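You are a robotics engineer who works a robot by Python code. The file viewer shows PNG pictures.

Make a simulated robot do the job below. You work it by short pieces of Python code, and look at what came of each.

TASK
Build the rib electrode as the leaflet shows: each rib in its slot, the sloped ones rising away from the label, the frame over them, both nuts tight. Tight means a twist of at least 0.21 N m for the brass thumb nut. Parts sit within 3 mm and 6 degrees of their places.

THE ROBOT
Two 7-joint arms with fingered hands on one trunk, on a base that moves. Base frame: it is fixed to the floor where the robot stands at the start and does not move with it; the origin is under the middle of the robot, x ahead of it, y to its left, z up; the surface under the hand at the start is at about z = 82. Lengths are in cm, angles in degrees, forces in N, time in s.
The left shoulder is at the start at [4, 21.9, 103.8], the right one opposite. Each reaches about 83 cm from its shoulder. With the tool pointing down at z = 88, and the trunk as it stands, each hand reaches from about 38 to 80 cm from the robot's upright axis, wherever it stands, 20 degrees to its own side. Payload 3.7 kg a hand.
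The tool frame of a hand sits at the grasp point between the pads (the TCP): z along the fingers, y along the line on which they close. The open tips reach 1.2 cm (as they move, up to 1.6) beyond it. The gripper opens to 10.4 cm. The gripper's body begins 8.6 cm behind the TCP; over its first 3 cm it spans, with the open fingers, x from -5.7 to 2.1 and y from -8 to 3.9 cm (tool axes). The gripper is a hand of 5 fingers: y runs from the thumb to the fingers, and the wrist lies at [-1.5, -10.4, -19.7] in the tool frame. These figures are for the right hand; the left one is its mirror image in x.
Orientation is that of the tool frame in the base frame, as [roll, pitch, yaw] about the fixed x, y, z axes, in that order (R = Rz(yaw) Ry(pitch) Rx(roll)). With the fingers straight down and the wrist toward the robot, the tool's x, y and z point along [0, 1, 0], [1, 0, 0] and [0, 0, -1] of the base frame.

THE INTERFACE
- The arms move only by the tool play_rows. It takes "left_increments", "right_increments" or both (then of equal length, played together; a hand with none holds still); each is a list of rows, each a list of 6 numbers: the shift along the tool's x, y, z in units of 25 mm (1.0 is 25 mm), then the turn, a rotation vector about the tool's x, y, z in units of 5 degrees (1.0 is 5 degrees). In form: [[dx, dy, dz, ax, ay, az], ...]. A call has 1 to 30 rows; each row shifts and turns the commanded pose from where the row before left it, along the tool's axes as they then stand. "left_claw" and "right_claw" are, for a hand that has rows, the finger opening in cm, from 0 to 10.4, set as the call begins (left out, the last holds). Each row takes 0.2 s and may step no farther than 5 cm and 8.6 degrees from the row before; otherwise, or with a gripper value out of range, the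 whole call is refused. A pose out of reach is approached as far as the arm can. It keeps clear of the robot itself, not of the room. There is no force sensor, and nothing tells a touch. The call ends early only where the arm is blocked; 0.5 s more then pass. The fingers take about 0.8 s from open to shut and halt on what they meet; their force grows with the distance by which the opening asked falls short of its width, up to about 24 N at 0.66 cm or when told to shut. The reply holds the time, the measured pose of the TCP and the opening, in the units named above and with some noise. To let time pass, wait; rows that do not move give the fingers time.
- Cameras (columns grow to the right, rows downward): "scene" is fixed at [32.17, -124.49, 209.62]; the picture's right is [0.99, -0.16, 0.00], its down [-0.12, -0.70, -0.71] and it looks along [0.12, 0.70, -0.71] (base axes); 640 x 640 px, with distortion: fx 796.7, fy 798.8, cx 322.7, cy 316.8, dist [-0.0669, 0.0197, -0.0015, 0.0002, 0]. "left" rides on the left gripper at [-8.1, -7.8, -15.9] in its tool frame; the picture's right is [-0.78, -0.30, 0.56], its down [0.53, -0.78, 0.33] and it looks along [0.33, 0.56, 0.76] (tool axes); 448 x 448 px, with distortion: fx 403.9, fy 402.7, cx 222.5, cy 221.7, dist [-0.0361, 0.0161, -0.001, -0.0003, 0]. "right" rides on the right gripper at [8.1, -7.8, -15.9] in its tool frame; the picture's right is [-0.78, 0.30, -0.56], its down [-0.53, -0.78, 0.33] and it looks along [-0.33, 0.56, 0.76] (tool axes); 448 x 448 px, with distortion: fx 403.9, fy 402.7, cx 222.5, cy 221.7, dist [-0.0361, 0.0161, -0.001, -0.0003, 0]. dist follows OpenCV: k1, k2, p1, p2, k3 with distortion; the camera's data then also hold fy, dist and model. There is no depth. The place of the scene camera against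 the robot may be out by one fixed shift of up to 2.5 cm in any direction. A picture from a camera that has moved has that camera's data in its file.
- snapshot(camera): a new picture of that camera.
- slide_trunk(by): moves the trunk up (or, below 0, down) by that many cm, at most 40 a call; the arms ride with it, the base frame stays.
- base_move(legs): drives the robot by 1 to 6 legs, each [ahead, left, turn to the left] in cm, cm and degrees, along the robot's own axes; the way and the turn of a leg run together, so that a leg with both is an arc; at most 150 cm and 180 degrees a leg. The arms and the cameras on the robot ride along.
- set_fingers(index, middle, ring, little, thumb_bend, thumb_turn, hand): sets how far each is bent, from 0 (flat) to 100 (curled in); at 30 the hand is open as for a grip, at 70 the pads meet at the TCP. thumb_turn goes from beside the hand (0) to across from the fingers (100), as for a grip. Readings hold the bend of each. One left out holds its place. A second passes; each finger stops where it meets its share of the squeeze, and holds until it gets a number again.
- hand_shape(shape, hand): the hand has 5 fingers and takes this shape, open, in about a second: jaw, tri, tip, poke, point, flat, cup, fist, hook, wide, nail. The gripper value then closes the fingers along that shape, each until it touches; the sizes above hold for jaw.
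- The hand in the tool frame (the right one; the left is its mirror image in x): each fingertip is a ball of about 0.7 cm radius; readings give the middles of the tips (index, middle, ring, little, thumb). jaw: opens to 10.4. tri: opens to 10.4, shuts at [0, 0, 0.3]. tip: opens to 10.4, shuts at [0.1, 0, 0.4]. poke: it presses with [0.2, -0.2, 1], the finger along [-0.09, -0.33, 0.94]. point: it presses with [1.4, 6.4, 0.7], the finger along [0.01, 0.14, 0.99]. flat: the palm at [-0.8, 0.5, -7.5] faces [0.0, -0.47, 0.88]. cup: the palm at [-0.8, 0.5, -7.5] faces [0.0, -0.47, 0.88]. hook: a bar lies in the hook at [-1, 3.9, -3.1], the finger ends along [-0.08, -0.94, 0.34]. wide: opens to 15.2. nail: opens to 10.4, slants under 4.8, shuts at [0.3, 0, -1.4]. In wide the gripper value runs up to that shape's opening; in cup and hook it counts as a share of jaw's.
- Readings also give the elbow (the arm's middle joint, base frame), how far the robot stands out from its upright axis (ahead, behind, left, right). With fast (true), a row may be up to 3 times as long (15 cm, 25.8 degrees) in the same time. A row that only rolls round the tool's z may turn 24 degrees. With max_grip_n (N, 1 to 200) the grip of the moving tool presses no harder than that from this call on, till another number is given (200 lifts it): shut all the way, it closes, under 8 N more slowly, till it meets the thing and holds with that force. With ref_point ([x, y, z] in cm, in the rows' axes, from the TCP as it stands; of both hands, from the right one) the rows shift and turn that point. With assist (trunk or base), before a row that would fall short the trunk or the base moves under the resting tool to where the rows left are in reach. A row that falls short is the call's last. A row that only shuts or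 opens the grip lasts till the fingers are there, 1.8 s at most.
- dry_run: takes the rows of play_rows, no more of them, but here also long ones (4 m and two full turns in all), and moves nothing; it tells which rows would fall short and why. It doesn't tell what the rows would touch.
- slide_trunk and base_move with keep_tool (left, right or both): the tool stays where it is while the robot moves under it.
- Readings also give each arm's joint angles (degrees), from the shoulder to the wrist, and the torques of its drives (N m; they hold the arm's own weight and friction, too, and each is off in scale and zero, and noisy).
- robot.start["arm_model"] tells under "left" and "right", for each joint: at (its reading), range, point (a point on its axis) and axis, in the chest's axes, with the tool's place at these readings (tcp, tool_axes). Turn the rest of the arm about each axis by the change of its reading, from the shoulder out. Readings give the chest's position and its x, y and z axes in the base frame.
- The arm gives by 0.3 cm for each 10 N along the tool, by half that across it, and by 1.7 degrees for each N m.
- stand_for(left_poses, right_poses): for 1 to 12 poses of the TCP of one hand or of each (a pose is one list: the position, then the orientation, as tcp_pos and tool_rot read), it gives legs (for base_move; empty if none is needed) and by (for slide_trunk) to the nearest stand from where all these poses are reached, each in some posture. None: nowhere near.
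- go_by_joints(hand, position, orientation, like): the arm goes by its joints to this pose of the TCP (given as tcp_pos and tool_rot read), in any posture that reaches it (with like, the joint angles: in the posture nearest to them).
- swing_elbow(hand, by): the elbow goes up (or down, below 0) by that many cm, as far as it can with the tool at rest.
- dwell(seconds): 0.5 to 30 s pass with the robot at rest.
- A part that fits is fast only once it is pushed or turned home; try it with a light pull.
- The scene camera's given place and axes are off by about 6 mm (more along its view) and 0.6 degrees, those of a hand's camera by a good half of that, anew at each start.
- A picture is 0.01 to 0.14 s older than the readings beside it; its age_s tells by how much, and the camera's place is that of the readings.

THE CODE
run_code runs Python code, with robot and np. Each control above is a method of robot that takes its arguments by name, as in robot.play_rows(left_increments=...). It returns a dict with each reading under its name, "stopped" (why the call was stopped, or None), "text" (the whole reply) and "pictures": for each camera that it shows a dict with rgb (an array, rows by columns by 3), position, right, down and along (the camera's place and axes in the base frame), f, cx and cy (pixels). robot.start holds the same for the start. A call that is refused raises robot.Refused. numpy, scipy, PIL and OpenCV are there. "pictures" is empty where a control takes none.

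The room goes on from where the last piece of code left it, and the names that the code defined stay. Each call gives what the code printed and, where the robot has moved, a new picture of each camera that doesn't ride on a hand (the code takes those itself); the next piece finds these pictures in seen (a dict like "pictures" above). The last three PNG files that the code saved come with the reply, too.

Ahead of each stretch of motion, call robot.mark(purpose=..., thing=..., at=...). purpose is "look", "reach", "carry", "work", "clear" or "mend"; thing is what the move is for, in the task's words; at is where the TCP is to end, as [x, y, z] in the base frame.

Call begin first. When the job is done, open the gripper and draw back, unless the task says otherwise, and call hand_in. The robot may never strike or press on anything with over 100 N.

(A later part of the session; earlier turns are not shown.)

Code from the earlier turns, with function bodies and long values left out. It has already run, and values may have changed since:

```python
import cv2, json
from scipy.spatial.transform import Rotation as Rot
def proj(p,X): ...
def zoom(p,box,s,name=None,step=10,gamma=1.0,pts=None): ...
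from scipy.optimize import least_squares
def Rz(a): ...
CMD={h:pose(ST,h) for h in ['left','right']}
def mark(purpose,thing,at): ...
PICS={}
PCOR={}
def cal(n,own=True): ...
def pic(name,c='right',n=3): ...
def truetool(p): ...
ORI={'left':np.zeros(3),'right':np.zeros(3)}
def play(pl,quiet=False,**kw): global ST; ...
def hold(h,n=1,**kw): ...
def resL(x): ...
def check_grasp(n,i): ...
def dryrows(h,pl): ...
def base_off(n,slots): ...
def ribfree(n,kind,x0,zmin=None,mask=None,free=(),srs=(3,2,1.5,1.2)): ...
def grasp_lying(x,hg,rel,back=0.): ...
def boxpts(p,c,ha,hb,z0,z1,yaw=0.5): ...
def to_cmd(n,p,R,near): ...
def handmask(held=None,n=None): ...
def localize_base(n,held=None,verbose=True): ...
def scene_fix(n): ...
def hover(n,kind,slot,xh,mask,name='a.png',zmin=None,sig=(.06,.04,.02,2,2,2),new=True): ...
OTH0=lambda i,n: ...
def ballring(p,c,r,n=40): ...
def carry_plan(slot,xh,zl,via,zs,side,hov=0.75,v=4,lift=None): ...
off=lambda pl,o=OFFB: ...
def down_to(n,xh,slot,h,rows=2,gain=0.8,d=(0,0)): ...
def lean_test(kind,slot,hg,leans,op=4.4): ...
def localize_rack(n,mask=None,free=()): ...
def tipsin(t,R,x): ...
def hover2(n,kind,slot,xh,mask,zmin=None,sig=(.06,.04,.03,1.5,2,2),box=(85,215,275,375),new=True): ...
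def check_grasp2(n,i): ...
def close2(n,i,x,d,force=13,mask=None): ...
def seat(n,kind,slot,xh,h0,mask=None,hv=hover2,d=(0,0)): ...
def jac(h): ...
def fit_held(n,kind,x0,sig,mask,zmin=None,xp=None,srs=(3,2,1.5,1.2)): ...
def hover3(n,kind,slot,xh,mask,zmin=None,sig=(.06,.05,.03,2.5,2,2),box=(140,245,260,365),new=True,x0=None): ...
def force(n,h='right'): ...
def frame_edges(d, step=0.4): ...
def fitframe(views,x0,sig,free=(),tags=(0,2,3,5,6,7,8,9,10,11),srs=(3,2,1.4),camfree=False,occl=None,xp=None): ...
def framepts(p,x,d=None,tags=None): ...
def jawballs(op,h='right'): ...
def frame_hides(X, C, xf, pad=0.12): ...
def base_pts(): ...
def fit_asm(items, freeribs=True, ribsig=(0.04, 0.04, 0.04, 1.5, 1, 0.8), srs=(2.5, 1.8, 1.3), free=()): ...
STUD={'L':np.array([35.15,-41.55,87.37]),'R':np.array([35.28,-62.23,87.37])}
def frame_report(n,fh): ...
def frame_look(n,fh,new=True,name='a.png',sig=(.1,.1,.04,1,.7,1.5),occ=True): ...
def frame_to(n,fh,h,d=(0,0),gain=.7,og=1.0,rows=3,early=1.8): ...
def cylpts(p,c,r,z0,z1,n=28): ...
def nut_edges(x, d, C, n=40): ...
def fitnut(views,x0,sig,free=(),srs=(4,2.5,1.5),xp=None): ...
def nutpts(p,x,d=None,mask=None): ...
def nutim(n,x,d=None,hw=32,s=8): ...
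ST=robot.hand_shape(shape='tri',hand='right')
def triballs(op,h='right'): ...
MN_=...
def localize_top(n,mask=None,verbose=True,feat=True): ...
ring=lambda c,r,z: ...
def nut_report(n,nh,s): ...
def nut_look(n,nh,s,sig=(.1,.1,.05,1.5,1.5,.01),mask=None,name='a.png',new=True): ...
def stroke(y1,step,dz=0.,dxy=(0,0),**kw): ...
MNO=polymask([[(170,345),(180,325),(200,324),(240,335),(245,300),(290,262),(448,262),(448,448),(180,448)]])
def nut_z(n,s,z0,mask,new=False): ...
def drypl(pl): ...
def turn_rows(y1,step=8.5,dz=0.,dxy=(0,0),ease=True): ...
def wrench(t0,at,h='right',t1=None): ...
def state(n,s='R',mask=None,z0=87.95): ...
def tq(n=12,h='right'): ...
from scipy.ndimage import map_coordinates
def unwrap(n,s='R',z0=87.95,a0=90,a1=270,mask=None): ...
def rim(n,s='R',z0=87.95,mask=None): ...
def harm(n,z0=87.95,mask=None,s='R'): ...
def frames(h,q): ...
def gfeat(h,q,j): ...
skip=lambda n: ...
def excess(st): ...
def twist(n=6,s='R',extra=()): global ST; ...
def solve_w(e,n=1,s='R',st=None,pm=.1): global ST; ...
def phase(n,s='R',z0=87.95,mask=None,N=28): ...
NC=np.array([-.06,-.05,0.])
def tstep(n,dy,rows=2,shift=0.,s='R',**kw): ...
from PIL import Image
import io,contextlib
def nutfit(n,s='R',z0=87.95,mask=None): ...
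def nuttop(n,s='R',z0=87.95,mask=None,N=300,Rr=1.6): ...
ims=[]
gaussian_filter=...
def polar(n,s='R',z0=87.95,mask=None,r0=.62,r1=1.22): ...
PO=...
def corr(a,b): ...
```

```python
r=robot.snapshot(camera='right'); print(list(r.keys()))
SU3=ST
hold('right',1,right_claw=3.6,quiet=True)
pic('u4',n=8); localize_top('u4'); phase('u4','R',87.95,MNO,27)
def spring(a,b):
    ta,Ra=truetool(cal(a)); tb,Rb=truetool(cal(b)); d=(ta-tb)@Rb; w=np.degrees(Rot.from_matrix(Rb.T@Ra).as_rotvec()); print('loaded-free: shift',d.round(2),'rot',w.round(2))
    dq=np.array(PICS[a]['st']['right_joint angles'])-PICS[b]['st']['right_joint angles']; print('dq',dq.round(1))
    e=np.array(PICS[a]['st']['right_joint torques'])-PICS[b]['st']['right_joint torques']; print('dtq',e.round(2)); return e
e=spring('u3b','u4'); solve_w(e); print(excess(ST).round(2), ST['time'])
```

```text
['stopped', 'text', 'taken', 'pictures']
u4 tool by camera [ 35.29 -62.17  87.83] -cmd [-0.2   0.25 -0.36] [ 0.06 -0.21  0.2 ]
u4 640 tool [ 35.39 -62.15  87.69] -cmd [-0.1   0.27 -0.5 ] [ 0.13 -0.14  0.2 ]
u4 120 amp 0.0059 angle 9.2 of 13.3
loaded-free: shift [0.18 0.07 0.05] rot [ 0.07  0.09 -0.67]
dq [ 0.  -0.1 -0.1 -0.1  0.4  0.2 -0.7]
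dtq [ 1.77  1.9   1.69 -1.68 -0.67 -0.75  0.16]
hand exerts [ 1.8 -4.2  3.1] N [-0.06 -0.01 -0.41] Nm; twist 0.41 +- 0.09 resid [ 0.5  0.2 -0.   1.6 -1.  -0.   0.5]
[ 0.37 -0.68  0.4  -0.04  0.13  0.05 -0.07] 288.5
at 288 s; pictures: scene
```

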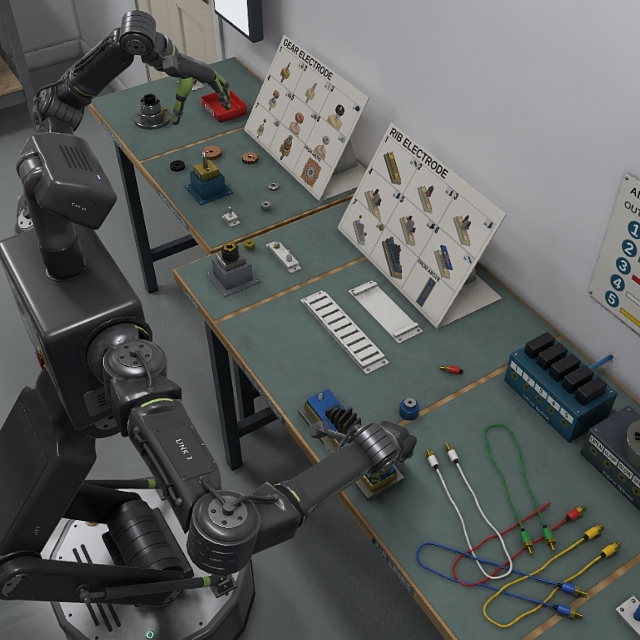

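```python
def ik_dev(n):
    # joint deflection that explains camera pose - commanded pose (min-norm weighted)
    st=PICS[n]['st']; return np.array(st['right_joint angles']),np.array(st['right_joint torques'])
for a,b in [('s14','s12'),('s14','s10'),('t4','t3'),('t3','s10'),('u3b','u4')]:
    qa,ta=ik_dev(a); qb,tb=ik_dev(b); print(a,b,'dq',(qa-qb).round(1),'dtq',(ta-tb).round(2))
    A,Ra=truetool(cal(a)); Bq,Rb=truetool(cal(b)); ca,cb=PICS[a]['cmd'][0],PICS[b]['cmd'][0]
    print('    cam shift',(((A-ca)-(Bq-cb))@Rb).round(2),'rot',np.degrees(Rot.from_matrix((PICS[b]['cmd'][1].T@Rb).T@(PICS[a]['cmd'][1].T@Ra)).as_rotvec()).round(2))
    w=solve_w(ta-tb,st=PICS[a]['st']); print('    tool frame',(w[:3]@Rb).round(1),(w[3:]@Rb).round(2))
```

```text
s14 s12 dq [ 4.6 -0.1 -4.5  0.7 -0.9  1.2  0.7] dtq [ 3.53  1.57  3.53 -6.21 -2.19 -2.26 -0.47]
    cam shift [0.94 0.   0.11] rot [ 0.86  0.38 -1.01]
hand exerts [  9.9 -11.7   1.7] N [-0.01  0.05 -0.11] Nm; twist 0.11 +- 0.09 resid [ 0.6 -1.4  0.1 -0.8 -0.1  0.4  0.2]
    tool frame [-15.3   0.2  -1.7] [0.04 0.02 0.11]
s14 s10 dq [-0.6 -0.3 -0.6  0.4  0.1 -0.5 -0.6] dtq [ 3.48  2.03  2.71 -4.91 -2.   -2.01 -0.45]
    cam shift [0.85 0.05 0.28] rot [ 0.46  0.2  -1.11]
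hand exerts [  8.6 -10.2   1.2] N [-0.03 -0.   -0.08] Nm; twist 0.08 +- 0.09 resid [ 1.6  0.1 -0.9  0.8 -0.5 -0.   0.2]
    tool frame [-13.4   0.1  -1.3] [ 0.01 -0.02  0.08]
t4 t3 dq [ 0.  -0.2  0.   0.5 -0.2 -0.7  0.8] dtq [-1.35  6.01 -1.32 -3.97 -2.09  1.04 -0.53]
    cam shift [ 0.32  0.6  -0.1 ] rot [-0.35  0.16  0.1 ]
hand exerts [ -5.1 -12.5  -0. ] N [-0.01 -0.04  0.2 ] Nm; twist -0.20 +- 0.09 resid [ 0.1  1.2 -0.4  1.  -0.1 -0.4 -0.1]
    tool frame [ -6.2 -12.   -0. ] [-0.03 -0.03 -0.2 ]
t3 s10 dq [-4.  -0.2  2.8  0.1  0.5 -1.2 -1.3] dtq [ 3.35  0.62  2.46 -2.68 -0.4  -1.22 -0.02]
    cam shift [0.27 0.01 0.41] rot [-0.05 -0.25 -0.74]
hand exerts [ 3.8 -4.1  4.7] N [ 0.04  0.03 -0.18] Nm; twist 0.18 +- 0.09 resid [ 1.6 -0.7 -1.1 -1.6  0.6  0.3 -0.2]
    tool frame [-5.5  0.3 -4.7] [-0.    0.05  0.18]
u3b u4 dq [ 0.  -0.1 -0.1 -0.1  0.4  0.2 -0.7] dtq [ 1.77  1.9   1.69 -1.68 -0.67 -0.75  0.16]
    cam shift [0.18 0.07 0.05] rot [ 0.07  0.09 -0.67]
hand exerts [ 1.8 -4.2  3.1] N [-0.06 -0.01 -0.41] Nm; twist 0.41 +- 0.09 resid [ 0.4  0.2 -0.   1.6 -1.  -0.   0.5]
    tool frame [-4.5 -1.  -3.1] [ 0.02 -0.05  0.41]
at 288 s; pictures: none, as the robot has not moved
```

```python
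mark('work','right thumb nut',CMD['right'][0])
stroke(-272,18,dxy=(Rz(-325)@[0,0.12,0])[:2],right_claw=3.6)
pic('v0'); localize_top('v0'); phase('v0','R',87.95,MNO,27)
tstep('v1',-50,rows=2,shift=-0.2,right_claw=0,max_grip_n=200)
print(excess(ST).round(2))
zoom(cal('v1'),(120,220,290,380),6,'a.png',gamma=.6)
```

```text
yaw -272 6 rows 1.7 s grip 3.43 q [81, 80, -93, 85, -53, 76, 88]
v0 tool by camera [ 35.26 -62.2   87.81] -cmd [-0.1   0.14 -0.38] [-0.12  0.07  0.18]
v0 475 tool [ 35.2  -62.16  87.8 ] -cmd [-0.16  0.18 -0.39] [-0.06  0.1   0.15]
v0 111 amp 0.0055 angle 7.9 of 13.3
t 291.8 dt 1.6 [66.0, 64.0, 99.0, 100.0, 62.0, 100.0]
v1 tool by camera [ 35.28 -61.97  87.56] -cmd [-0.26  0.51 -0.63] [0.3  0.22 1.04]
v1 642 tool [ 35.25 -61.91  87.57] -cmd [-0.29  0.57 -0.62] [0.4  0.24 1.01]
v1 tips [[0.94, 1.27, 0.38], [-1.01, 1.6, 0.29], [-1.0, -1.76, 0.09]] tq [7.74, 3.69, 7.94, -1.76, -0.03, -1.35, 0.07]
   nut in tool [-0.25 -0.08 -0.38]
v1 85 amp 0.0055 angle 7.3 of 13.3
hand exerts [ 2.2 -3.4  3.5] N [ 0.01  0.05 -0.17] Nm; twist 0.17 +- 0.09 resid [ 1.4 -1.4 -0.4 -1.3  0.1  0.5  0.1]
[ 2.39  0.61  1.74 -2.18 -0.35 -0.73  0.04]
at 292 s; pictures: scene, a.png
```

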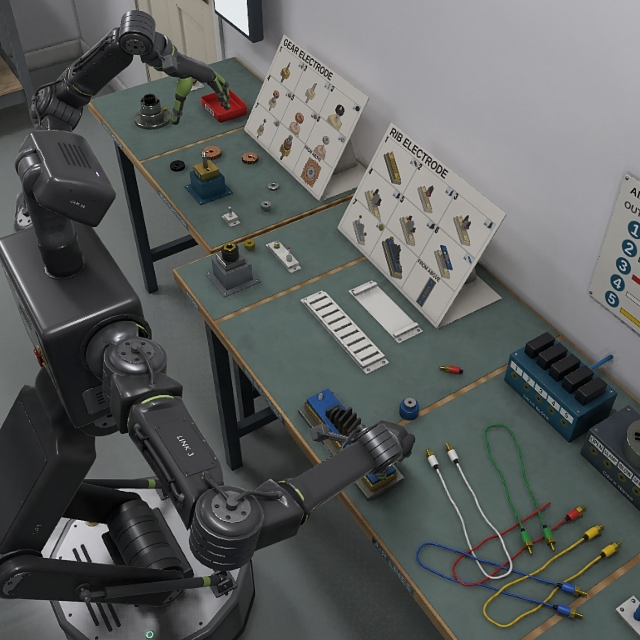

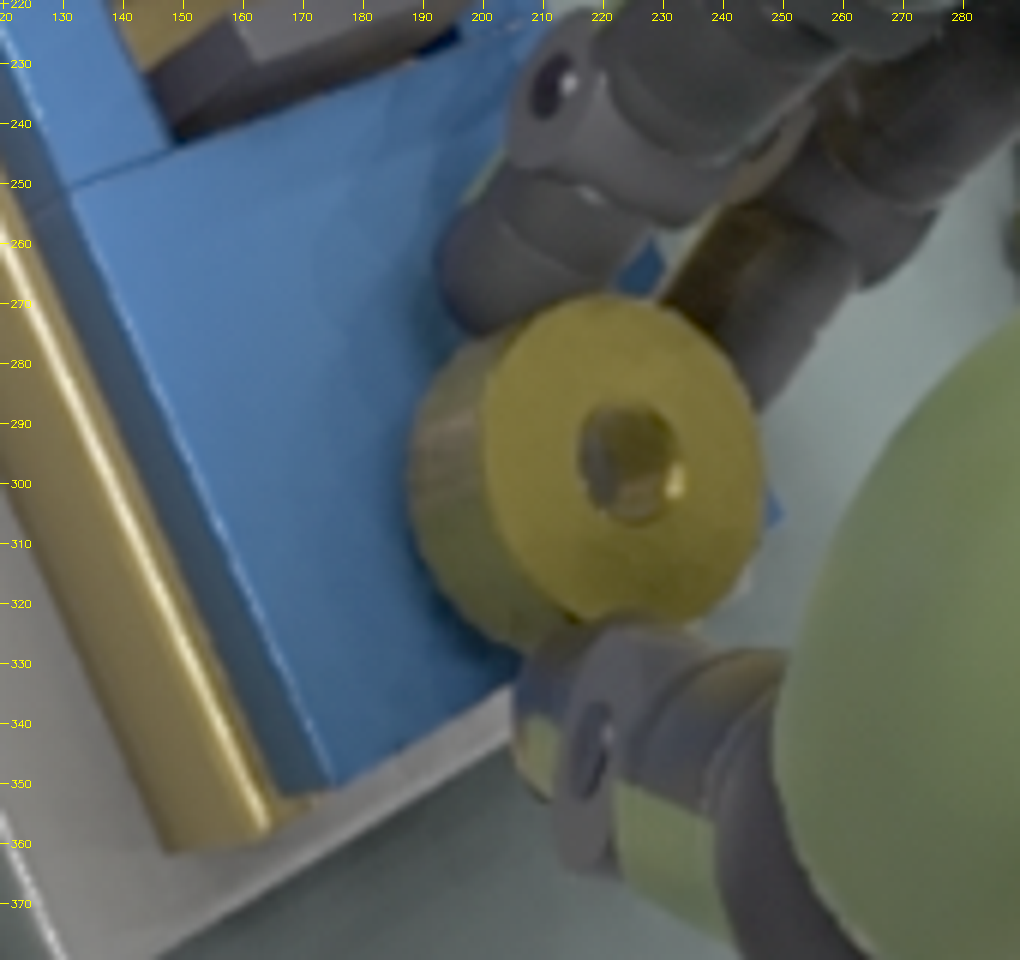

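```python
SV1=ST
ST=robot.set_fingers(thumb_turn=96,hand='right'); print(ST['stopped'],ST['time'],ST['right_bend'],ST['right_grip_width'],ST['right_shape'])
state('v2'); phase('v2','R',87.95,MN_,27); solve_w(excess(ST)); print(excess(ST).round(2))
zoom(cal('v2'),(120,220,290,380),6,'a.png',gamma=.6)
```

```text
None 293.0 [70.0, 68.0, 100.0, 100.0, 68.0, 95.0] 0.0 fingers
v2 tool by camera [ 35.68 -61.56  87.62] -cmd [ 0.14  0.92 -0.58] [ 0.42 -0.04  0.61]
v2 630 tool [ 35.59 -61.5   87.59] -cmd [ 0.05  0.98 -0.6 ] [ 0.51 -0.    0.59]
v2 tips [[0.73, 0.85, 0.32], [-0.97, 1.24, 0.24], [1.44, 0.41, -0.57]] tq [6.93, 7.9, 7.26, -3.66, -1.29, -0.11, -0.25]
   nut in tool [-0.37 -0.6  -0.36]
v2 29 amp 0.0079 angle 0.1 of 13.3
hand exerts [ -4.1 -11.3   6.1] N [-0.04  0.06  0.  ] Nm; twist -0.00 +- 0.09 resid [ 1.5 -1.7 -0.  -0.2 -0.8  0.7  0.6]
[ 1.53  4.82  1.07 -4.1  -1.6   0.52 -0.29]
at 293 s; pictures: scene, a.png
```

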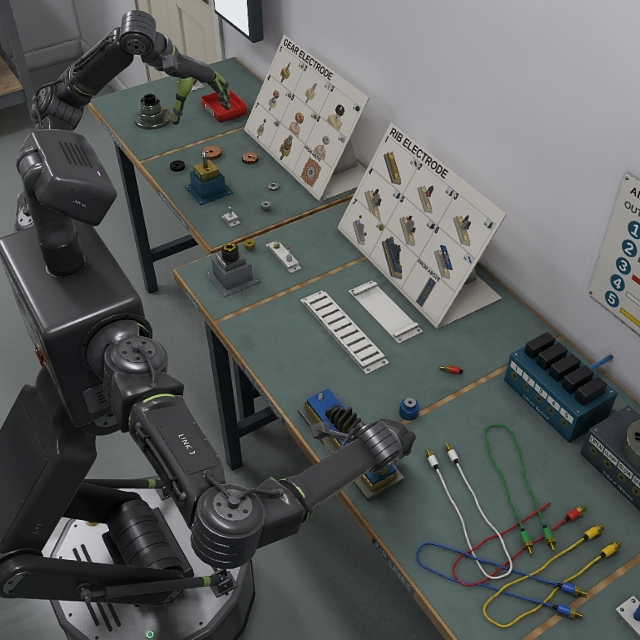

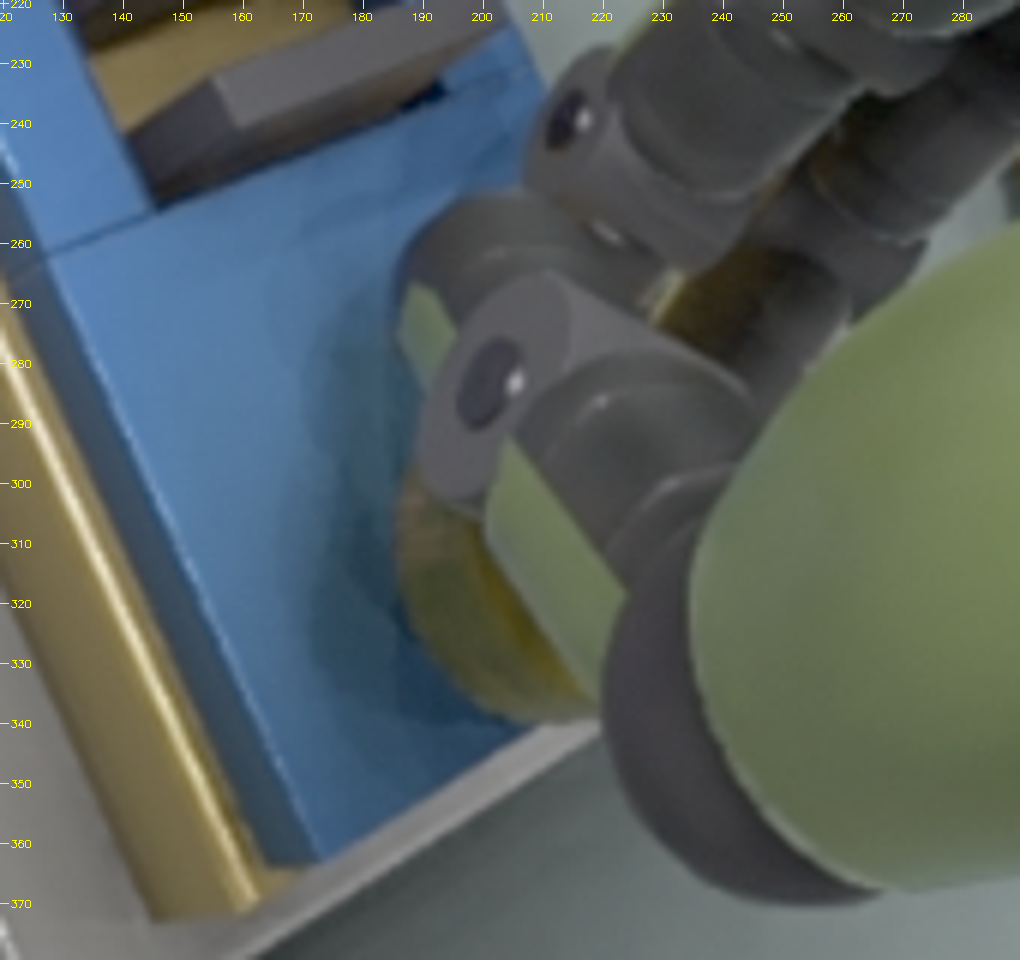

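```python
mark('clear','right thumb nut',CMD['right'][0])
ST=robot.set_fingers(index=55,middle=55,thumb_bend=54,hand='right'); print(ST['stopped'],ST['time'],ST['right_bend'],ST['right_grip_width'],ST['right_shape'])
state('v3'); phase('v3','R',87.95,MNO,27); print(excess(ST).round(2))
e=spring('v1','v3'); solve_w(e)
zoom(cal('v3'),(120,220,290,380),6,'a.png',gamma=.6)
```

```text
None 294.4 [56.0, 55.0, 100.0, 100.0, 54.0, 98.0] 4.14 fingers
v3 tool by camera [ 35.43 -62.3   88.  ] -cmd [-0.11  0.18 -0.2 ] [ 0.11 -0.21  0.43]
v3 641 tool [ 35.43 -62.2   87.78] -cmd [-0.11  0.28 -0.41] [ 0.18 -0.1   0.43]
v3 tips [[0.65, 2.51, 0.26], [-1.05, 2.69, 0.33], [0.54, -2.88, 0.3]] tq [6.89, 2.74, 6.43, 0.47, 0.37, -0.47, 0.07]
   nut in tool [ 0.08 -0.03 -0.17]
v3 122 amp 0.0066 angle 8.5 of 13.3
[ 1.55 -0.31  0.21  0.05  0.06  0.16  0.03]
loaded-free: shift [0.34 0.04 0.21] rot [ 0.13  0.38 -0.58]
dq [-0.1 -0.1 -0.2  0.   0.5  0.1 -0.7]
dtq [ 0.85  0.95  1.51 -2.23 -0.4  -0.88  0.  ]
hand exerts [ 3.2 -3.2  1.2] N [ 0.05  0.   -0.2 ] Nm; twist 0.20 +- 0.09 resid [-1.1  0.1  0.4 -1.1  0.7 -0.  -0.4]
at 294 s; pictures: scene, a.png
```

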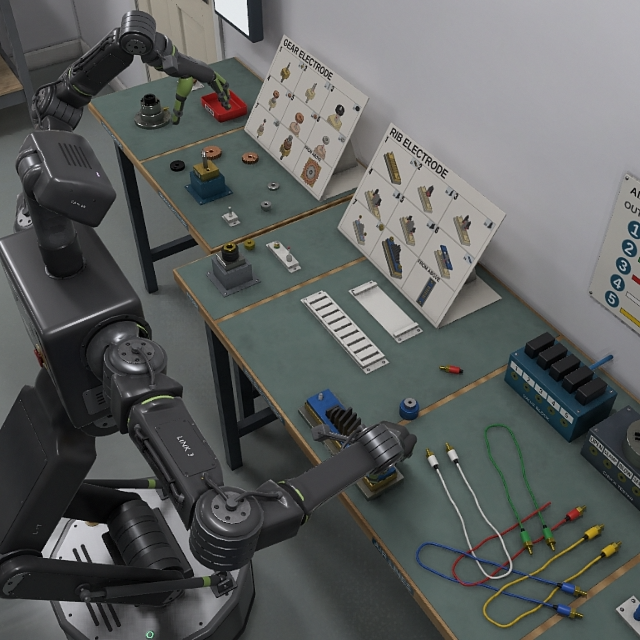

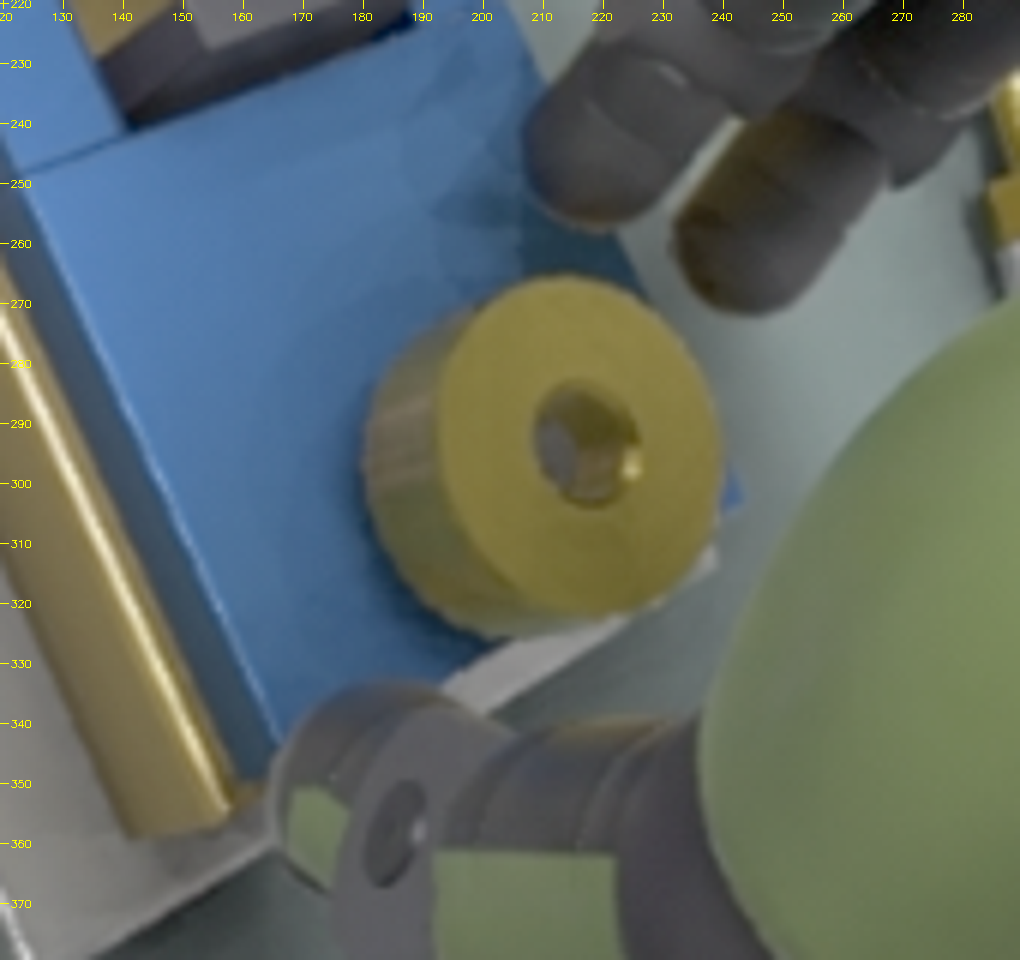

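```python
for n,m in [('s7',MNO),('s9',MNO),('s11',MNO),('s13',MNO),('t0',MNO),('u0',MNO),('v0',MNO),('u4',MNO),('v3',MNO),('s8',MN_),('s10',MN_),('s12',MN_),('t2',MN_),('t3',MN_),('u1',MN_),('u3b',MN_),('v1',MN_)]:
    try:
        nut_z(n,'R',88.0,m)
    except Exception as e: print(n,e)
def crop(n,s='R',half=17,sc=9,z=87.95):
    p=cal(n); c=proj(p,np.r_[STUD[s][:2],z]); M=np.array([[1/sc,0,c[0]-half],[0,1/sc,c[1]-half]])
    im=cv2.warpAffine(p['rgb'],M,(2*half*sc,2*half*sc),flags=cv2.INTER_CUBIC|cv2.WARP_INVERSE_MAP); im=(255*(im/255.)**.6).astype(np.uint8).copy()
    cv2.putText(im,n,(5,20),0,.7,(255,255,255),2); return im
import cv2
L=[crop(n) for n in ['s7','s9','s11','s13','t0','u0','v0','v3']]
Image.fromarray(np.vstack([np.hstack(L[:4]),np.hstack(L[4:])])).save('a.png')
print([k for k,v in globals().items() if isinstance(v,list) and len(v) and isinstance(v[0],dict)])
```

```text
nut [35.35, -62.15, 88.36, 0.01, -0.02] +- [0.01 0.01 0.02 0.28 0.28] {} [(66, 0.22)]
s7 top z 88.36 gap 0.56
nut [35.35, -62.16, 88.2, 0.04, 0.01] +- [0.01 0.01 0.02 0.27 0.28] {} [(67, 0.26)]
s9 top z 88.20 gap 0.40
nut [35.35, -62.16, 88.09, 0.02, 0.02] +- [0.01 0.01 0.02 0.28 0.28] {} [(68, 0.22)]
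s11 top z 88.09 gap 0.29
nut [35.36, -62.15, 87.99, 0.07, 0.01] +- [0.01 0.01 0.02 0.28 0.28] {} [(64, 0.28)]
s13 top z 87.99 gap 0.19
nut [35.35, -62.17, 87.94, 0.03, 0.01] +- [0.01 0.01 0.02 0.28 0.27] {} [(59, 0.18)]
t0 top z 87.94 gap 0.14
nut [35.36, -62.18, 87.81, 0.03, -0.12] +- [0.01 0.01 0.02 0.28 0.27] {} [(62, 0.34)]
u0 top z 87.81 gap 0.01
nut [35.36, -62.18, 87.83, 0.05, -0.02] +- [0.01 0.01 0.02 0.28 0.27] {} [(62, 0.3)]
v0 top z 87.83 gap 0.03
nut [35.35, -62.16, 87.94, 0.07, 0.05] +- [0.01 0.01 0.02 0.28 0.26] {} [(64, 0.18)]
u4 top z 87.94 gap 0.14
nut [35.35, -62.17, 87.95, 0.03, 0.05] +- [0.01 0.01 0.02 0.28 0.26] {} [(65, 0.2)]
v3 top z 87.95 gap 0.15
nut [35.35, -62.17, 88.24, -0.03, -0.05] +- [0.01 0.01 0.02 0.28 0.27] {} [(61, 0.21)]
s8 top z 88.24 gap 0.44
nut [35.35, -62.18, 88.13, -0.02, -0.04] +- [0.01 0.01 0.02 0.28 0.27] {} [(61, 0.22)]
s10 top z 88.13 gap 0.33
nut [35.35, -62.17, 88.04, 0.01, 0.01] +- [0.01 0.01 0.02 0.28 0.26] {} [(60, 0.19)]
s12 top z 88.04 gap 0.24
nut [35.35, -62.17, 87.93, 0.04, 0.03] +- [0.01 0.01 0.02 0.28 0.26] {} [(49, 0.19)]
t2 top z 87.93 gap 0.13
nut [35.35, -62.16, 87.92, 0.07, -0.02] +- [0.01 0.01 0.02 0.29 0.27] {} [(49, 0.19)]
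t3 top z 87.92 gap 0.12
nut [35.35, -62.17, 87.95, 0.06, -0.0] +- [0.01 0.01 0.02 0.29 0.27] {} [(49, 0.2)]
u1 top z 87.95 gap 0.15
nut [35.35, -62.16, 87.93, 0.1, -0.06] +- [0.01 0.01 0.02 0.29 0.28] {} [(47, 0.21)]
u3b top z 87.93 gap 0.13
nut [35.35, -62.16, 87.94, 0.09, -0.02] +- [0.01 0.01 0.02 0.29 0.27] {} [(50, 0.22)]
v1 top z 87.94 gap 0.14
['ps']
at 294 s; pictures: a.png
```

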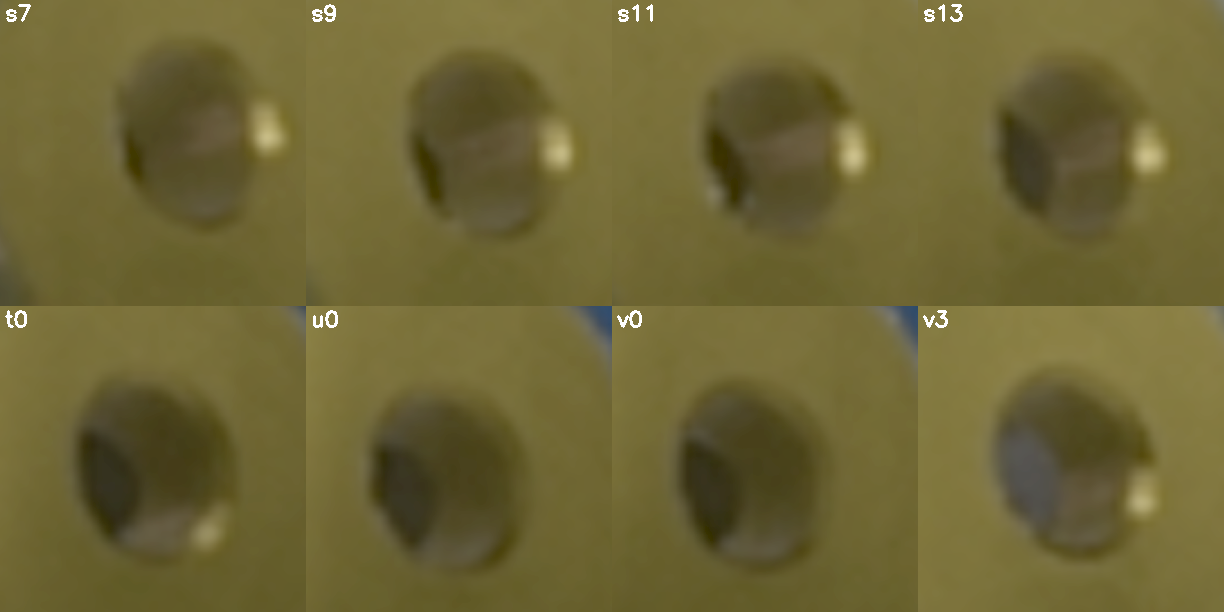

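```python
mark('work','right thumb nut',CMD['right'][0])
pl=turn_rows(-310,12,ease=False); play({'right':pl},fast=True,quiet=True,right_claw=3.6); print(ST['right_shape'],ST['right_grip_width'],ST['right_bend'],ST['right_fingertips'])
if ST['right_shape']=='tri':
    stroke(-256,20,dxy=(Rz(-322)@[0,0.2,0])[:2],right_claw=3.6)
    state('w0'); phase('w0','R',87.95,MNO,27)
```

```text
tri 3.4 [56.0, 57.0, 95.0, 96.0, 57.0, 100.0] [[0.67, 2.51, 0.47], [-0.92, 2.47, 0.41], [-2.47, -0.71, -5.47], [-3.68, -0.73, -6.2], [0.02, -2.48, 0.3]]
yaw -256 6 rows 1.7 s grip 3.6 q [78, 74, -90, 79, -54, 86, 75]
w0 tool by camera [ 35.28 -62.27  87.83] -cmd [-0.06  0.09 -0.36] [0.01 0.03 0.42]
w0 196 tool [ 35.26 -62.26  87.83] -cmd [-0.08  0.09 -0.36] [0.01 0.04 0.44]
w0 tips [[0.81, 2.49, 0.4], [-0.92, 2.47, 0.41], [0.0, -2.62, 0.37]] tq [9.66, 1.89, 5.91, 0.39, 0.68, 0.06, 0.0]
   nut in tool [-0.12  0.07 -0.12]
w0 116 amp 0.0061 angle 6.4 of 13.3
at 297 s; pictures: scene
```

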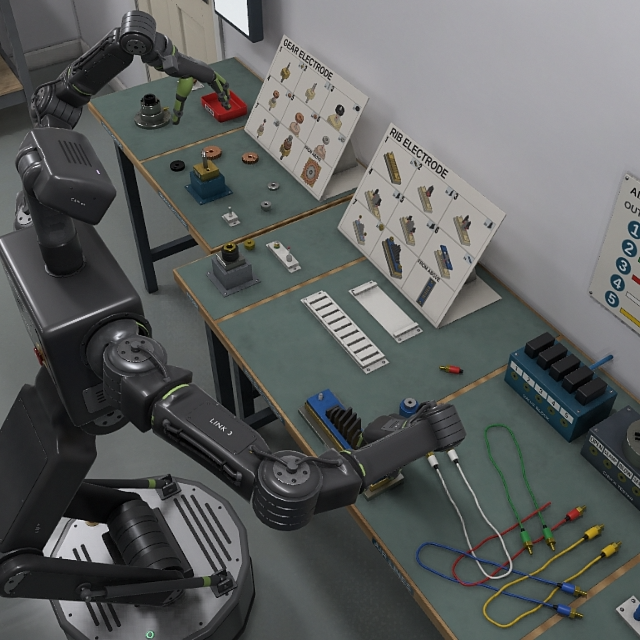

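```python
RIM={n:rim(n,'R',87.95,m)[1] for n,m in [('t0',MNO),('t2',MN_),('t3',MN_),('u0',MNO),('u1',MN_),('u2',MN_),('u3b',MN_),('u4',MNO),('v0',MNO),('v1',MN_),('v3',MNO),('w0',MNO)]}
def ph(A,r,N):
    Bm=np.c_[np.ones_like(A),np.cos(A),np.sin(A),np.cos(2*A),np.sin(2*A)]; r=np.clip(r-Bm@np.linalg.lstsq(Bm,r,rcond=None)[0],-.015,.015)
    return 2*np.mean(r*np.exp(1j*N*A))
for N in (26,27,28): print(N,[(n,round(float(np.degrees(np.angle(ph(*RIM[n],N)))%360/N),1)) for n in RIM],'amp %.4f'%np.mean([abs(ph(*RIM[n],N)) for n in RIM]))
```

```text
26 [('t0', 3.5), ('t2', 4.4), ('t3', 0.3), ('u0', 11.8), ('u1', 0.3), ('u2', 0.5), ('u3b', 3.4), ('u4', 2.9), ('v0', 0.4), ('v1', 2.1), ('v3', 2.4), ('w0', 12.2)] amp 0.0049
27 [('t0', 10.7), ('t2', 10.4), ('t3', 5.6), ('u0', 5.6), ('u1', 6.3), ('u2', 6.6), ('u3b', 8.6), ('u4', 9.2), ('v0', 7.9), ('v1', 7.3), ('v3', 8.5), ('w0', 6.4)] amp 0.0059
28 [('t0', 4.4), ('t2', 3.2), ('t3', 10.7), ('u0', 12.8), ('u1', 11.8), ('u2', 12.3), ('u3b', 0.5), ('u4', 1.9), ('v0', 2.2), ('v1', 12.2), ('v3', 1.2), ('w0', 1.2)] amp 0.0056
at 297 s; pictures: none, as the robot has not moved
```

```python
def firm(ys,shifts,**kw):
    p0,o0=CMD['right'][0].copy(),ORI['right'].copy(); ax=p0+Rz(o0[0])@NC
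    pl=[(p0,o0)]+[(ax-Rz(y)@NC+Rz(y)@[0,sh,0],np.array([y,0.,0.])) for y,sh in zip(ys,shifts)]
    t0=ST['time']; play({'right':pl},fast=True,quiet=True,right_claw=0,max_grip_n=200,**kw); print('t',ST['time'],'dt %.1f'%(ST['time']-t0),ST['right_bend'])
firm([-278,-300,-318,-324],[-.05,-.3,-.55,-.6])
state('w1'); phase('w1','R',87.95,MN_,27); solve_w(excess(ST)); print(excess(ST).round(2))
zoom(cal('w1'),(120,220,290,380),6,'a.png',gamma=.6)
```

```text
t 299.1 dt 2.1 [61.0, 71.0, 100.0, 100.0, 62.0, 100.0]
w1 tool by camera [ 35.84 -63.01  87.79] -cmd [ 0.07 -0.2  -0.4 ] [-0.03 -0.28  0.12]
w1 592 tool [ 35.91 -62.91  87.61] -cmd [ 0.13 -0.1  -0.58] [ 0.05 -0.2   0.08]
w1 tips [[0.83, 1.76, 0.41], [-0.91, 0.63, 0.01], [-0.51, -1.27, -0.04]] tq [4.6, 3.35, 5.75, 3.55, 1.29, 0.47, 0.34]
   nut in tool [ 0.93 -0.01 -0.34]
w1 128 amp 0.0066 angle 8.1 of 13.3
hand exerts [-5.9  4.9  3. ] N [-0.05  0.01  0.01] Nm; twist -0.01 +- 0.09 resid [ 0.  -0.4  0.6  1.  -0.9  0.2  0.6]
[-0.64 -0.96 -0.49  3.17  1.    1.12  0.3 ]
at 299 s; pictures: scene, a.png
```

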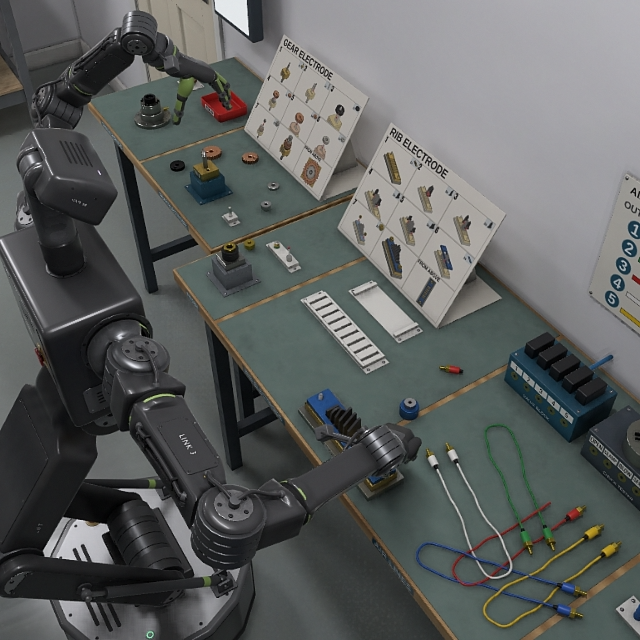

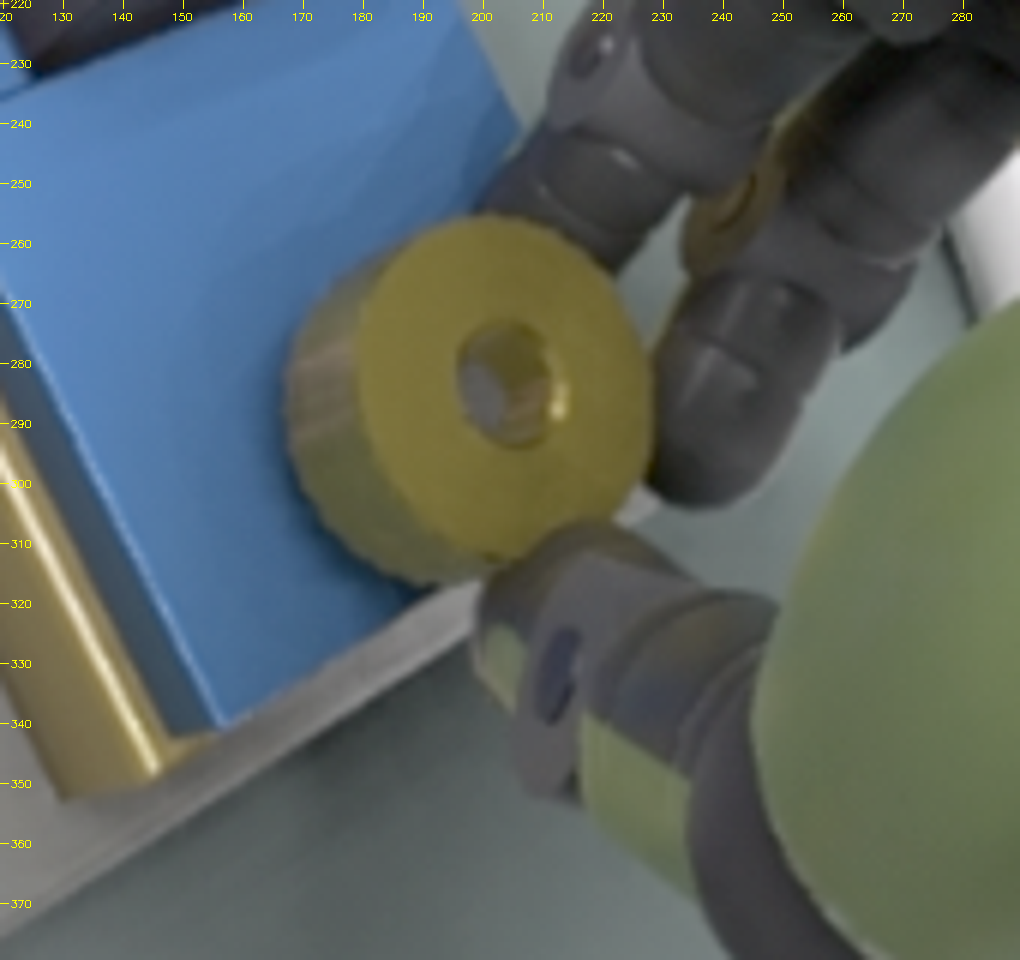

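```python
names=['s8','s10','s12','s14','t3','t4','u3b','u4','v1','v2','v3','w1']; FREE={'u4','v3'}
def gather(n,s='R'):
    global ST
    S0=ST; st=PICS[n]['st']; ST=st; J=jac('right'); ST=S0
    if n not in PCOR: localize_top(n,verbose=False)
    t,R=truetool(cal(n)); tc,Rc=PICS[n]['cmd']; e=np.r_[(t-tc),np.degrees(Rot.from_matrix(R@Rc.T).as_rotvec())]
    r=(np.r_[STUD[s][:2],87.25]-t)/100; Jn=J.copy(); Jn[:3]+=np.cross(J[3:].T,r).T
    return dict(J=J,Jn=Jn,e=e,ex=excess(st),t=t)
GD={n:gather(n) for n in names}
for n in names: print(n,GD[n]['e'].round(2),GD[n]['ex'].round(2),np.round(PICS[n]['st']['right_joint angles']).astype(int).tolist())
SF=np.array([.38,.45,.27,.33,.055,.055,.03]); SN=np.array([.25,.25,.2,.2,.06,.06,.05])
def model(x,names,GD,free,pm=.07,sf=SF,se=np.array([.06,.06,.08,.06,.06,.05]),c0=np.array([.08,.08,.12,.12,.6,.6,1.5]),sc=.9):
    c=np.exp(x[:7]); b=x[7:13]; bt=x[13:20]; cb=np.exp(x[20]); out=[(x[:7]-np.log(c0))/sc,bt/(sf*.7),[(x[20]-np.log(.01))/1.5]]
    for i,n in enumerate(names):
        g=GD[n]; w=x[21+13*i:27+13*i]; f=x[27+13*i:34+13*i]; tau=g['Jn'].T@w+f
        dq=-c*tau; e=np.r_[g['J'][:3]@np.radians(dq)*100,g['J'][3:]@dq]; e[:2]-=cb*w[:2]
        sw=np.array([.01,.01,.01,.001,.001,.001]) if n in free else np.array([30,30,10,pm,pm,1])
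        out+=[(g['e']-b-e)/se,(g['ex']-bt-tau)/SN,f/sf,w/sw]
    return np.concatenate(out)
x0=np.r_[np.log([.08,.08,.12,.12,.6,.6,1.5]),GD['u4']['e'],np.zeros(7),np.log(.01),np.zeros(13*len(names))]
so=least_squares(model,x0,args=(names,GD,FREE),x_scale='jac'); x=so.x; sd=np.sqrt(np.diag(np.linalg.inv(so.jac.T@so.jac)))
print('chi2',2*so.cost,'dof',len(so.fun)-len(x)); print('c',np.exp(x[:7]).round(2),'+-',sd[:7].round(2),'cb',np.exp(x[20]).round(3))
for i,n in enumerate(names): w=x[21+13*i:27+13*i]; R=PICS[n]['cmd'][1]; print(n,'F tool',(w[:3]@R).round(1),'twist %.2f +- %.2f'%(-w[5],sd[26+13*i]))
```

```text
s8 [ 0.05  0.07 -0.22  0.31 -0.03  0.  ] [-1.15  0.46 -1.25  2.03  0.47  0.68  0.21] [93, 94, -105, 106, -71, 47, 141]
s10 [-0.12  0.17 -0.17  0.36  0.32 -0.21] [-1.09  0.17 -0.32  1.04  0.3   0.5   0.14] [90, 94, -103, 106, -70, 46, 141]
s12 [-0.02  0.13 -0.34  0.48 -0.11 -0.11] [-1.08 -0.82 -1.12  2.39  0.5   0.74  0.15] [85, 94, -100, 105, -70, 44, 140]
s14 [-0.62  0.86 -0.44  0.22  0.79  0.9 ] [ 2.35  2.03  2.46 -3.9  -1.7  -1.52 -0.31] [90, 94, -104, 106, -70, 46, 140]
t3 [-0.29  0.39 -0.57  0.2   0.12  0.52] [ 2.3  -0.31  2.19 -1.62 -0.1  -0.73  0.12] [86, 94, -101, 106, -70, 45, 140]
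t4 [-0.05  1.02 -0.48  0.54 -0.04  0.43] [ 0.89  5.7   0.88 -5.61 -2.18  0.32 -0.42] [86, 94, -101, 106, -70, 44, 141]
u3b [-0.14  0.46 -0.55  0.17 -0.03  0.87] [ 2.12  1.22  2.1  -1.72 -0.54 -0.7   0.09] [82, 95, -96, 108, -74, 42, 147]
u4 [-0.1   0.27 -0.5   0.13 -0.14  0.2 ] [ 0.37 -0.68  0.4  -0.04  0.13  0.05 -0.07] [82, 95, -96, 108, -75, 42, 148]
v1 [-0.29  0.57 -0.62  0.4   0.24  1.01] [ 2.39  0.61  1.74 -2.18 -0.35 -0.73  0.04] [77, 94, -93, 106, -70, 43, 142]
v2 [ 0.05  0.98 -0.6   0.51 -0.    0.59] [ 1.53  4.82  1.07 -4.1  -1.6   0.52 -0.29] [77, 94, -93, 106, -71, 42, 142]
v3 [-0.11  0.28 -0.41  0.18 -0.1   0.43] [ 1.55 -0.31  0.21  0.05  0.06  0.16  0.03] [77, 94, -92, 106, -71, 43, 142]
w1 [ 0.13 -0.1  -0.58  0.05 -0.2   0.08] [-0.64 -0.96 -0.49  3.17  1.    1.12  0.3 ] [72, 94, -89, 106, -72, 41, 144]
chi2 440.294158235499 dof 150
c [0.01 0.04 0.01 0.1  0.01 0.31 1.59] +- [0.84 0.27 0.82 0.09 0.83 0.09 0.11] cb 0.016
s8 F tool [3.7 0.1 1.9] twist -0.12 +- 0.07
s10 F tool [2.  0.3 1. ] twist -0.30 +- 0.07
s12 F tool [4.  0.5 1.8] twist -0.23 +- 0.07
s14 F tool [-11.4  -0.5  -0.4] twist 0.31 +- 0.07
t3 F tool [-2.9  0.4 -3.6] twist 0.15 +- 0.07
t4 F tool [ -8.8 -11.6  -3.6] twist 0.06 +- 0.08
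u3b F tool [-4.1 -1.2 -3.6] twist 0.40 +- 0.07
u4 F tool [ 0.  0. -0.] twist -0.00 +- 0.00
v1 F tool [-4.3 -0.5 -2.9] twist 0.33 +- 0.07
v2 F tool [ -6.5 -10.5  -5.4] twist 0.12 +- 0.07
v3 F tool [ 0. -0. -0.] twist 0.00 +- 0.00
w1 F tool [ 7.  -1.4 -2.2] twist -0.10 +- 0.07
at 299 s; pictures: none, as the robot has not moved
```

```python
for n in ['t3','u3b','v1','w1','v2','t2','u1']: print(n,end=' '); solve_w(excess(PICS[n]['st']),st=PICS[n]['st'],pm=.03)
mark('work','right thumb nut',CMD['right'][0])
ST=robot.set_fingers(index=57,middle=57,thumb_bend=56,thumb_turn=96,hand='right'); print(ST['stopped'],ST['time'],ST['right_bend'],ST['right_fingertips'])
pl=turn_rows(-290,14,dxy=(Rz(-324)@[0,0.6,0]+Rz(-290)@[0,-0.2,0])[:2],ease=False); play({'right':pl},fast=True,quiet=True)
print(ST['right_shape']); state('x0'); phase('x0','R',87.95,MNO,27); print(excess(ST).round(2))
zoom(cal('x0'),(120,220,290,380),6,'a.png',gamma=.6)
```

```text
t3 hand exerts [ 1.7 -2.   4.4] N [ 0.    0.01 -0.21] Nm; twist 0.21 +- 0.07 resid [ 0.6 -2.   0.3 -1.5 -0.   0.7  0.3]
u3b hand exerts [ 1.5 -4.   4.2] N [-0.    0.   -0.26] Nm; twist 0.26 +- 0.07 resid [ 0.6 -0.9  0.3  0.7 -0.8  0.3  0.6]
v1 hand exerts [ 1.9 -3.3  3.5] N [ 0.    0.   -0.19] Nm; twist 0.19 +- 0.07 resid [ 1.4 -1.4 -0.4 -1.4  0.1  0.6  0.1]
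w1 hand exerts [-5.9  4.7  3. ] N [-0.01  0.    0.03] Nm; twist -0.03 +- 0.07 resid [ 0.  -0.5  0.6  1.1 -1.   0.2  0.6]
v2 hand exerts [ -4.4 -11.4   6. ] N [-0.    0.01  0.01] Nm; twist -0.01 +- 0.07 resid [ 1.6 -1.9  0.1 -0.2 -0.9  0.7  0.7]
t2 hand exerts [ 0.6 -2.2  5.9] N [-0.    0.   -0.05] Nm; twist 0.05 +- 0.07 resid [ 0.5 -0.3 -0.2  0.1 -0.2  0.1  0.1]
u1 hand exerts [ 0.9 -0.7  4.3] N [-0.    0.   -0.03] Nm; twist 0.03 +- 0.07 resid [ 0.8 -0.5 -0.2  0.4 -0.5  0.1  0.3]
None 300.4 [56.0, 57.0, 100.0, 100.0, 56.0, 98.0] [[0.59, 2.56, 0.32], [-1.12, 2.49, 0.31], [-2.48, -0.53, -6.49], [-3.72, -0.6, -7.03], [0.45, -2.57, 0.29]]
fingers
x0 tool by camera [ 35.37 -62.22  87.78] -cmd [-0.19  0.17 -0.41] [ 0.07 -0.03  0.37]
x0 566 tool [ 35.4  -62.26  87.68] -cmd [-0.17  0.13 -0.52] [0.1  0.1  0.26]
x0 tips [[0.59, 2.56, 0.32], [-1.1, 2.48, 0.39], [0.45, -2.73, 0.49]] tq [7.45, 3.44, 6.48, 0.47, 0.7, -0.12, 0.05]
   nut in tool [ 0.08  0.08 -0.27]
x0 134 amp 0.0065 angle 6.8 of 13.3
[ 0.13 -1.   -0.01  0.19  0.05  0.13  0.01]
at 301 s; pictures: scene, a.png
```

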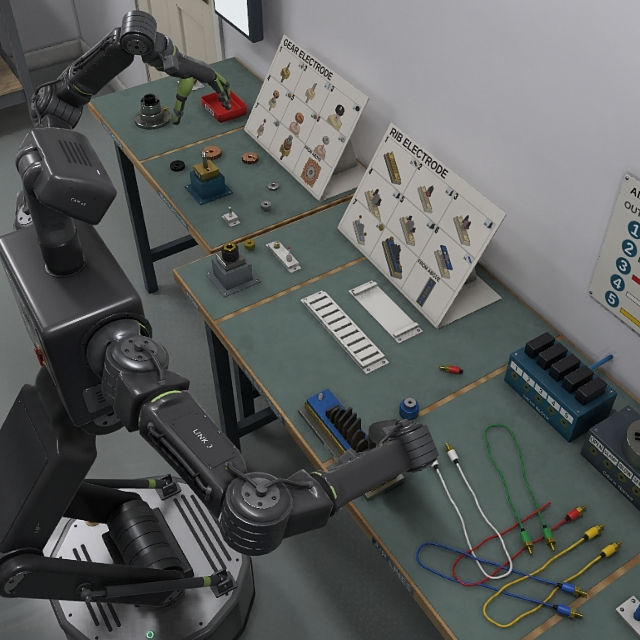

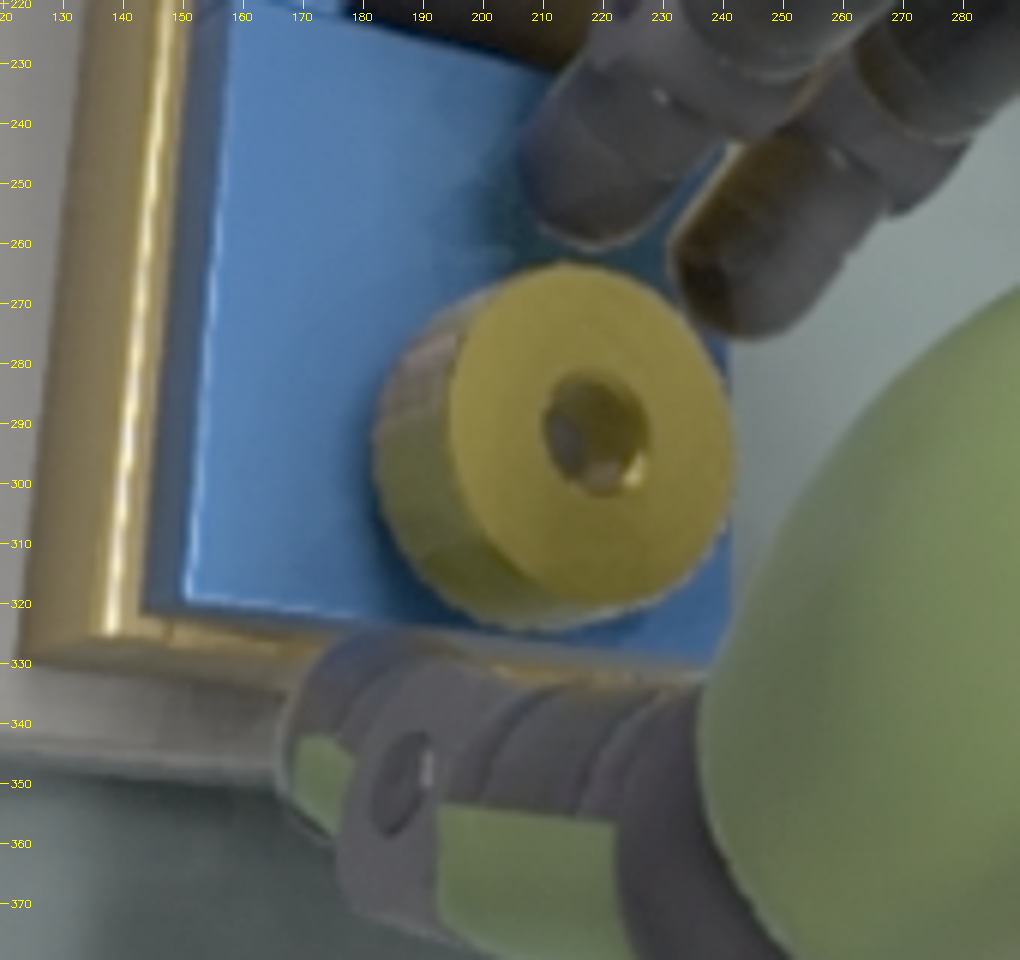

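```python
pl=turn_rows(-322,16.01,ease=False)
ST=robot.set_fingers(index=72,middle=72,thumb_bend=72,hand='right'); SX=ST; tips=np.array(ST['right_fingertips'])[[0,1,4]]
if tips[2,0]<1.0 and tips[2,1]<-1.3: play({'right':pl},fast=True,quiet=True)
print(SX['time'],SX['right_bend'],tips.tolist(),excess(SX).round(2)); solve_w(excess(SX),st=SX,pm=.03)
print(ST['time'],ST['right_bend']); state('x1'); phase('x1','R',87.95,MN_,27); solve_w(excess(ST),pm=.03); print(excess(ST).round(2))
zoom(cal('x1'),(120,220,290,380),6,'a.png',gamma=.6)
```

```text
302.6 [59.0, 62.0, 100.0, 100.0, 69.0, 100.0] [[0.79, 1.85, 0.58], [-1.32, 1.53, 0.53], [0.42, -1.59, 0.42]] [ 0.43 -2.93  0.08  1.23  0.45 -0.46 -0.06]
hand exerts [ 2.9  3.9 -2.3] N [-0.    0.    0.08] Nm; twist -0.08 +- 0.07 resid [ 1.  -1.1  0.   0.3 -0.6  0.3  0.5]
303.5 [60.0, 62.0, 100.0, 100.0, 69.0, 100.0]
x1 tool by camera [ 35.23 -62.36  87.73] -cmd [-0.37  0.03 -0.46] [-0.18  0.09  0.74]
x1 622 tool [ 35.13 -62.27  87.67] -cmd [-0.48  0.12 -0.53] [-0.12  0.12  0.76]
x1 tips [[0.88, 1.71, 0.52], [-1.19, 1.7, 0.49], [0.15, -1.68, 0.52]] tq [7.21, 2.94, 6.73, -0.28, 0.32, -1.23, 0.11]
   nut in tool [-0.06  0.24 -0.29]
x1 101 amp 0.0060 angle 7.5 of 13.3
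hand exerts [ 3.3  0.7 -0.5] N [-0.    0.01 -0.09] Nm; twist 0.09 +- 0.07 resid [ 3.  -2.5 -0.7 -1.3 -0.5  1.   0.6]
[ 2.05 -2.08  0.55 -0.65  0.01 -0.6   0.07]
at 303 s; pictures: scene, a.png
```

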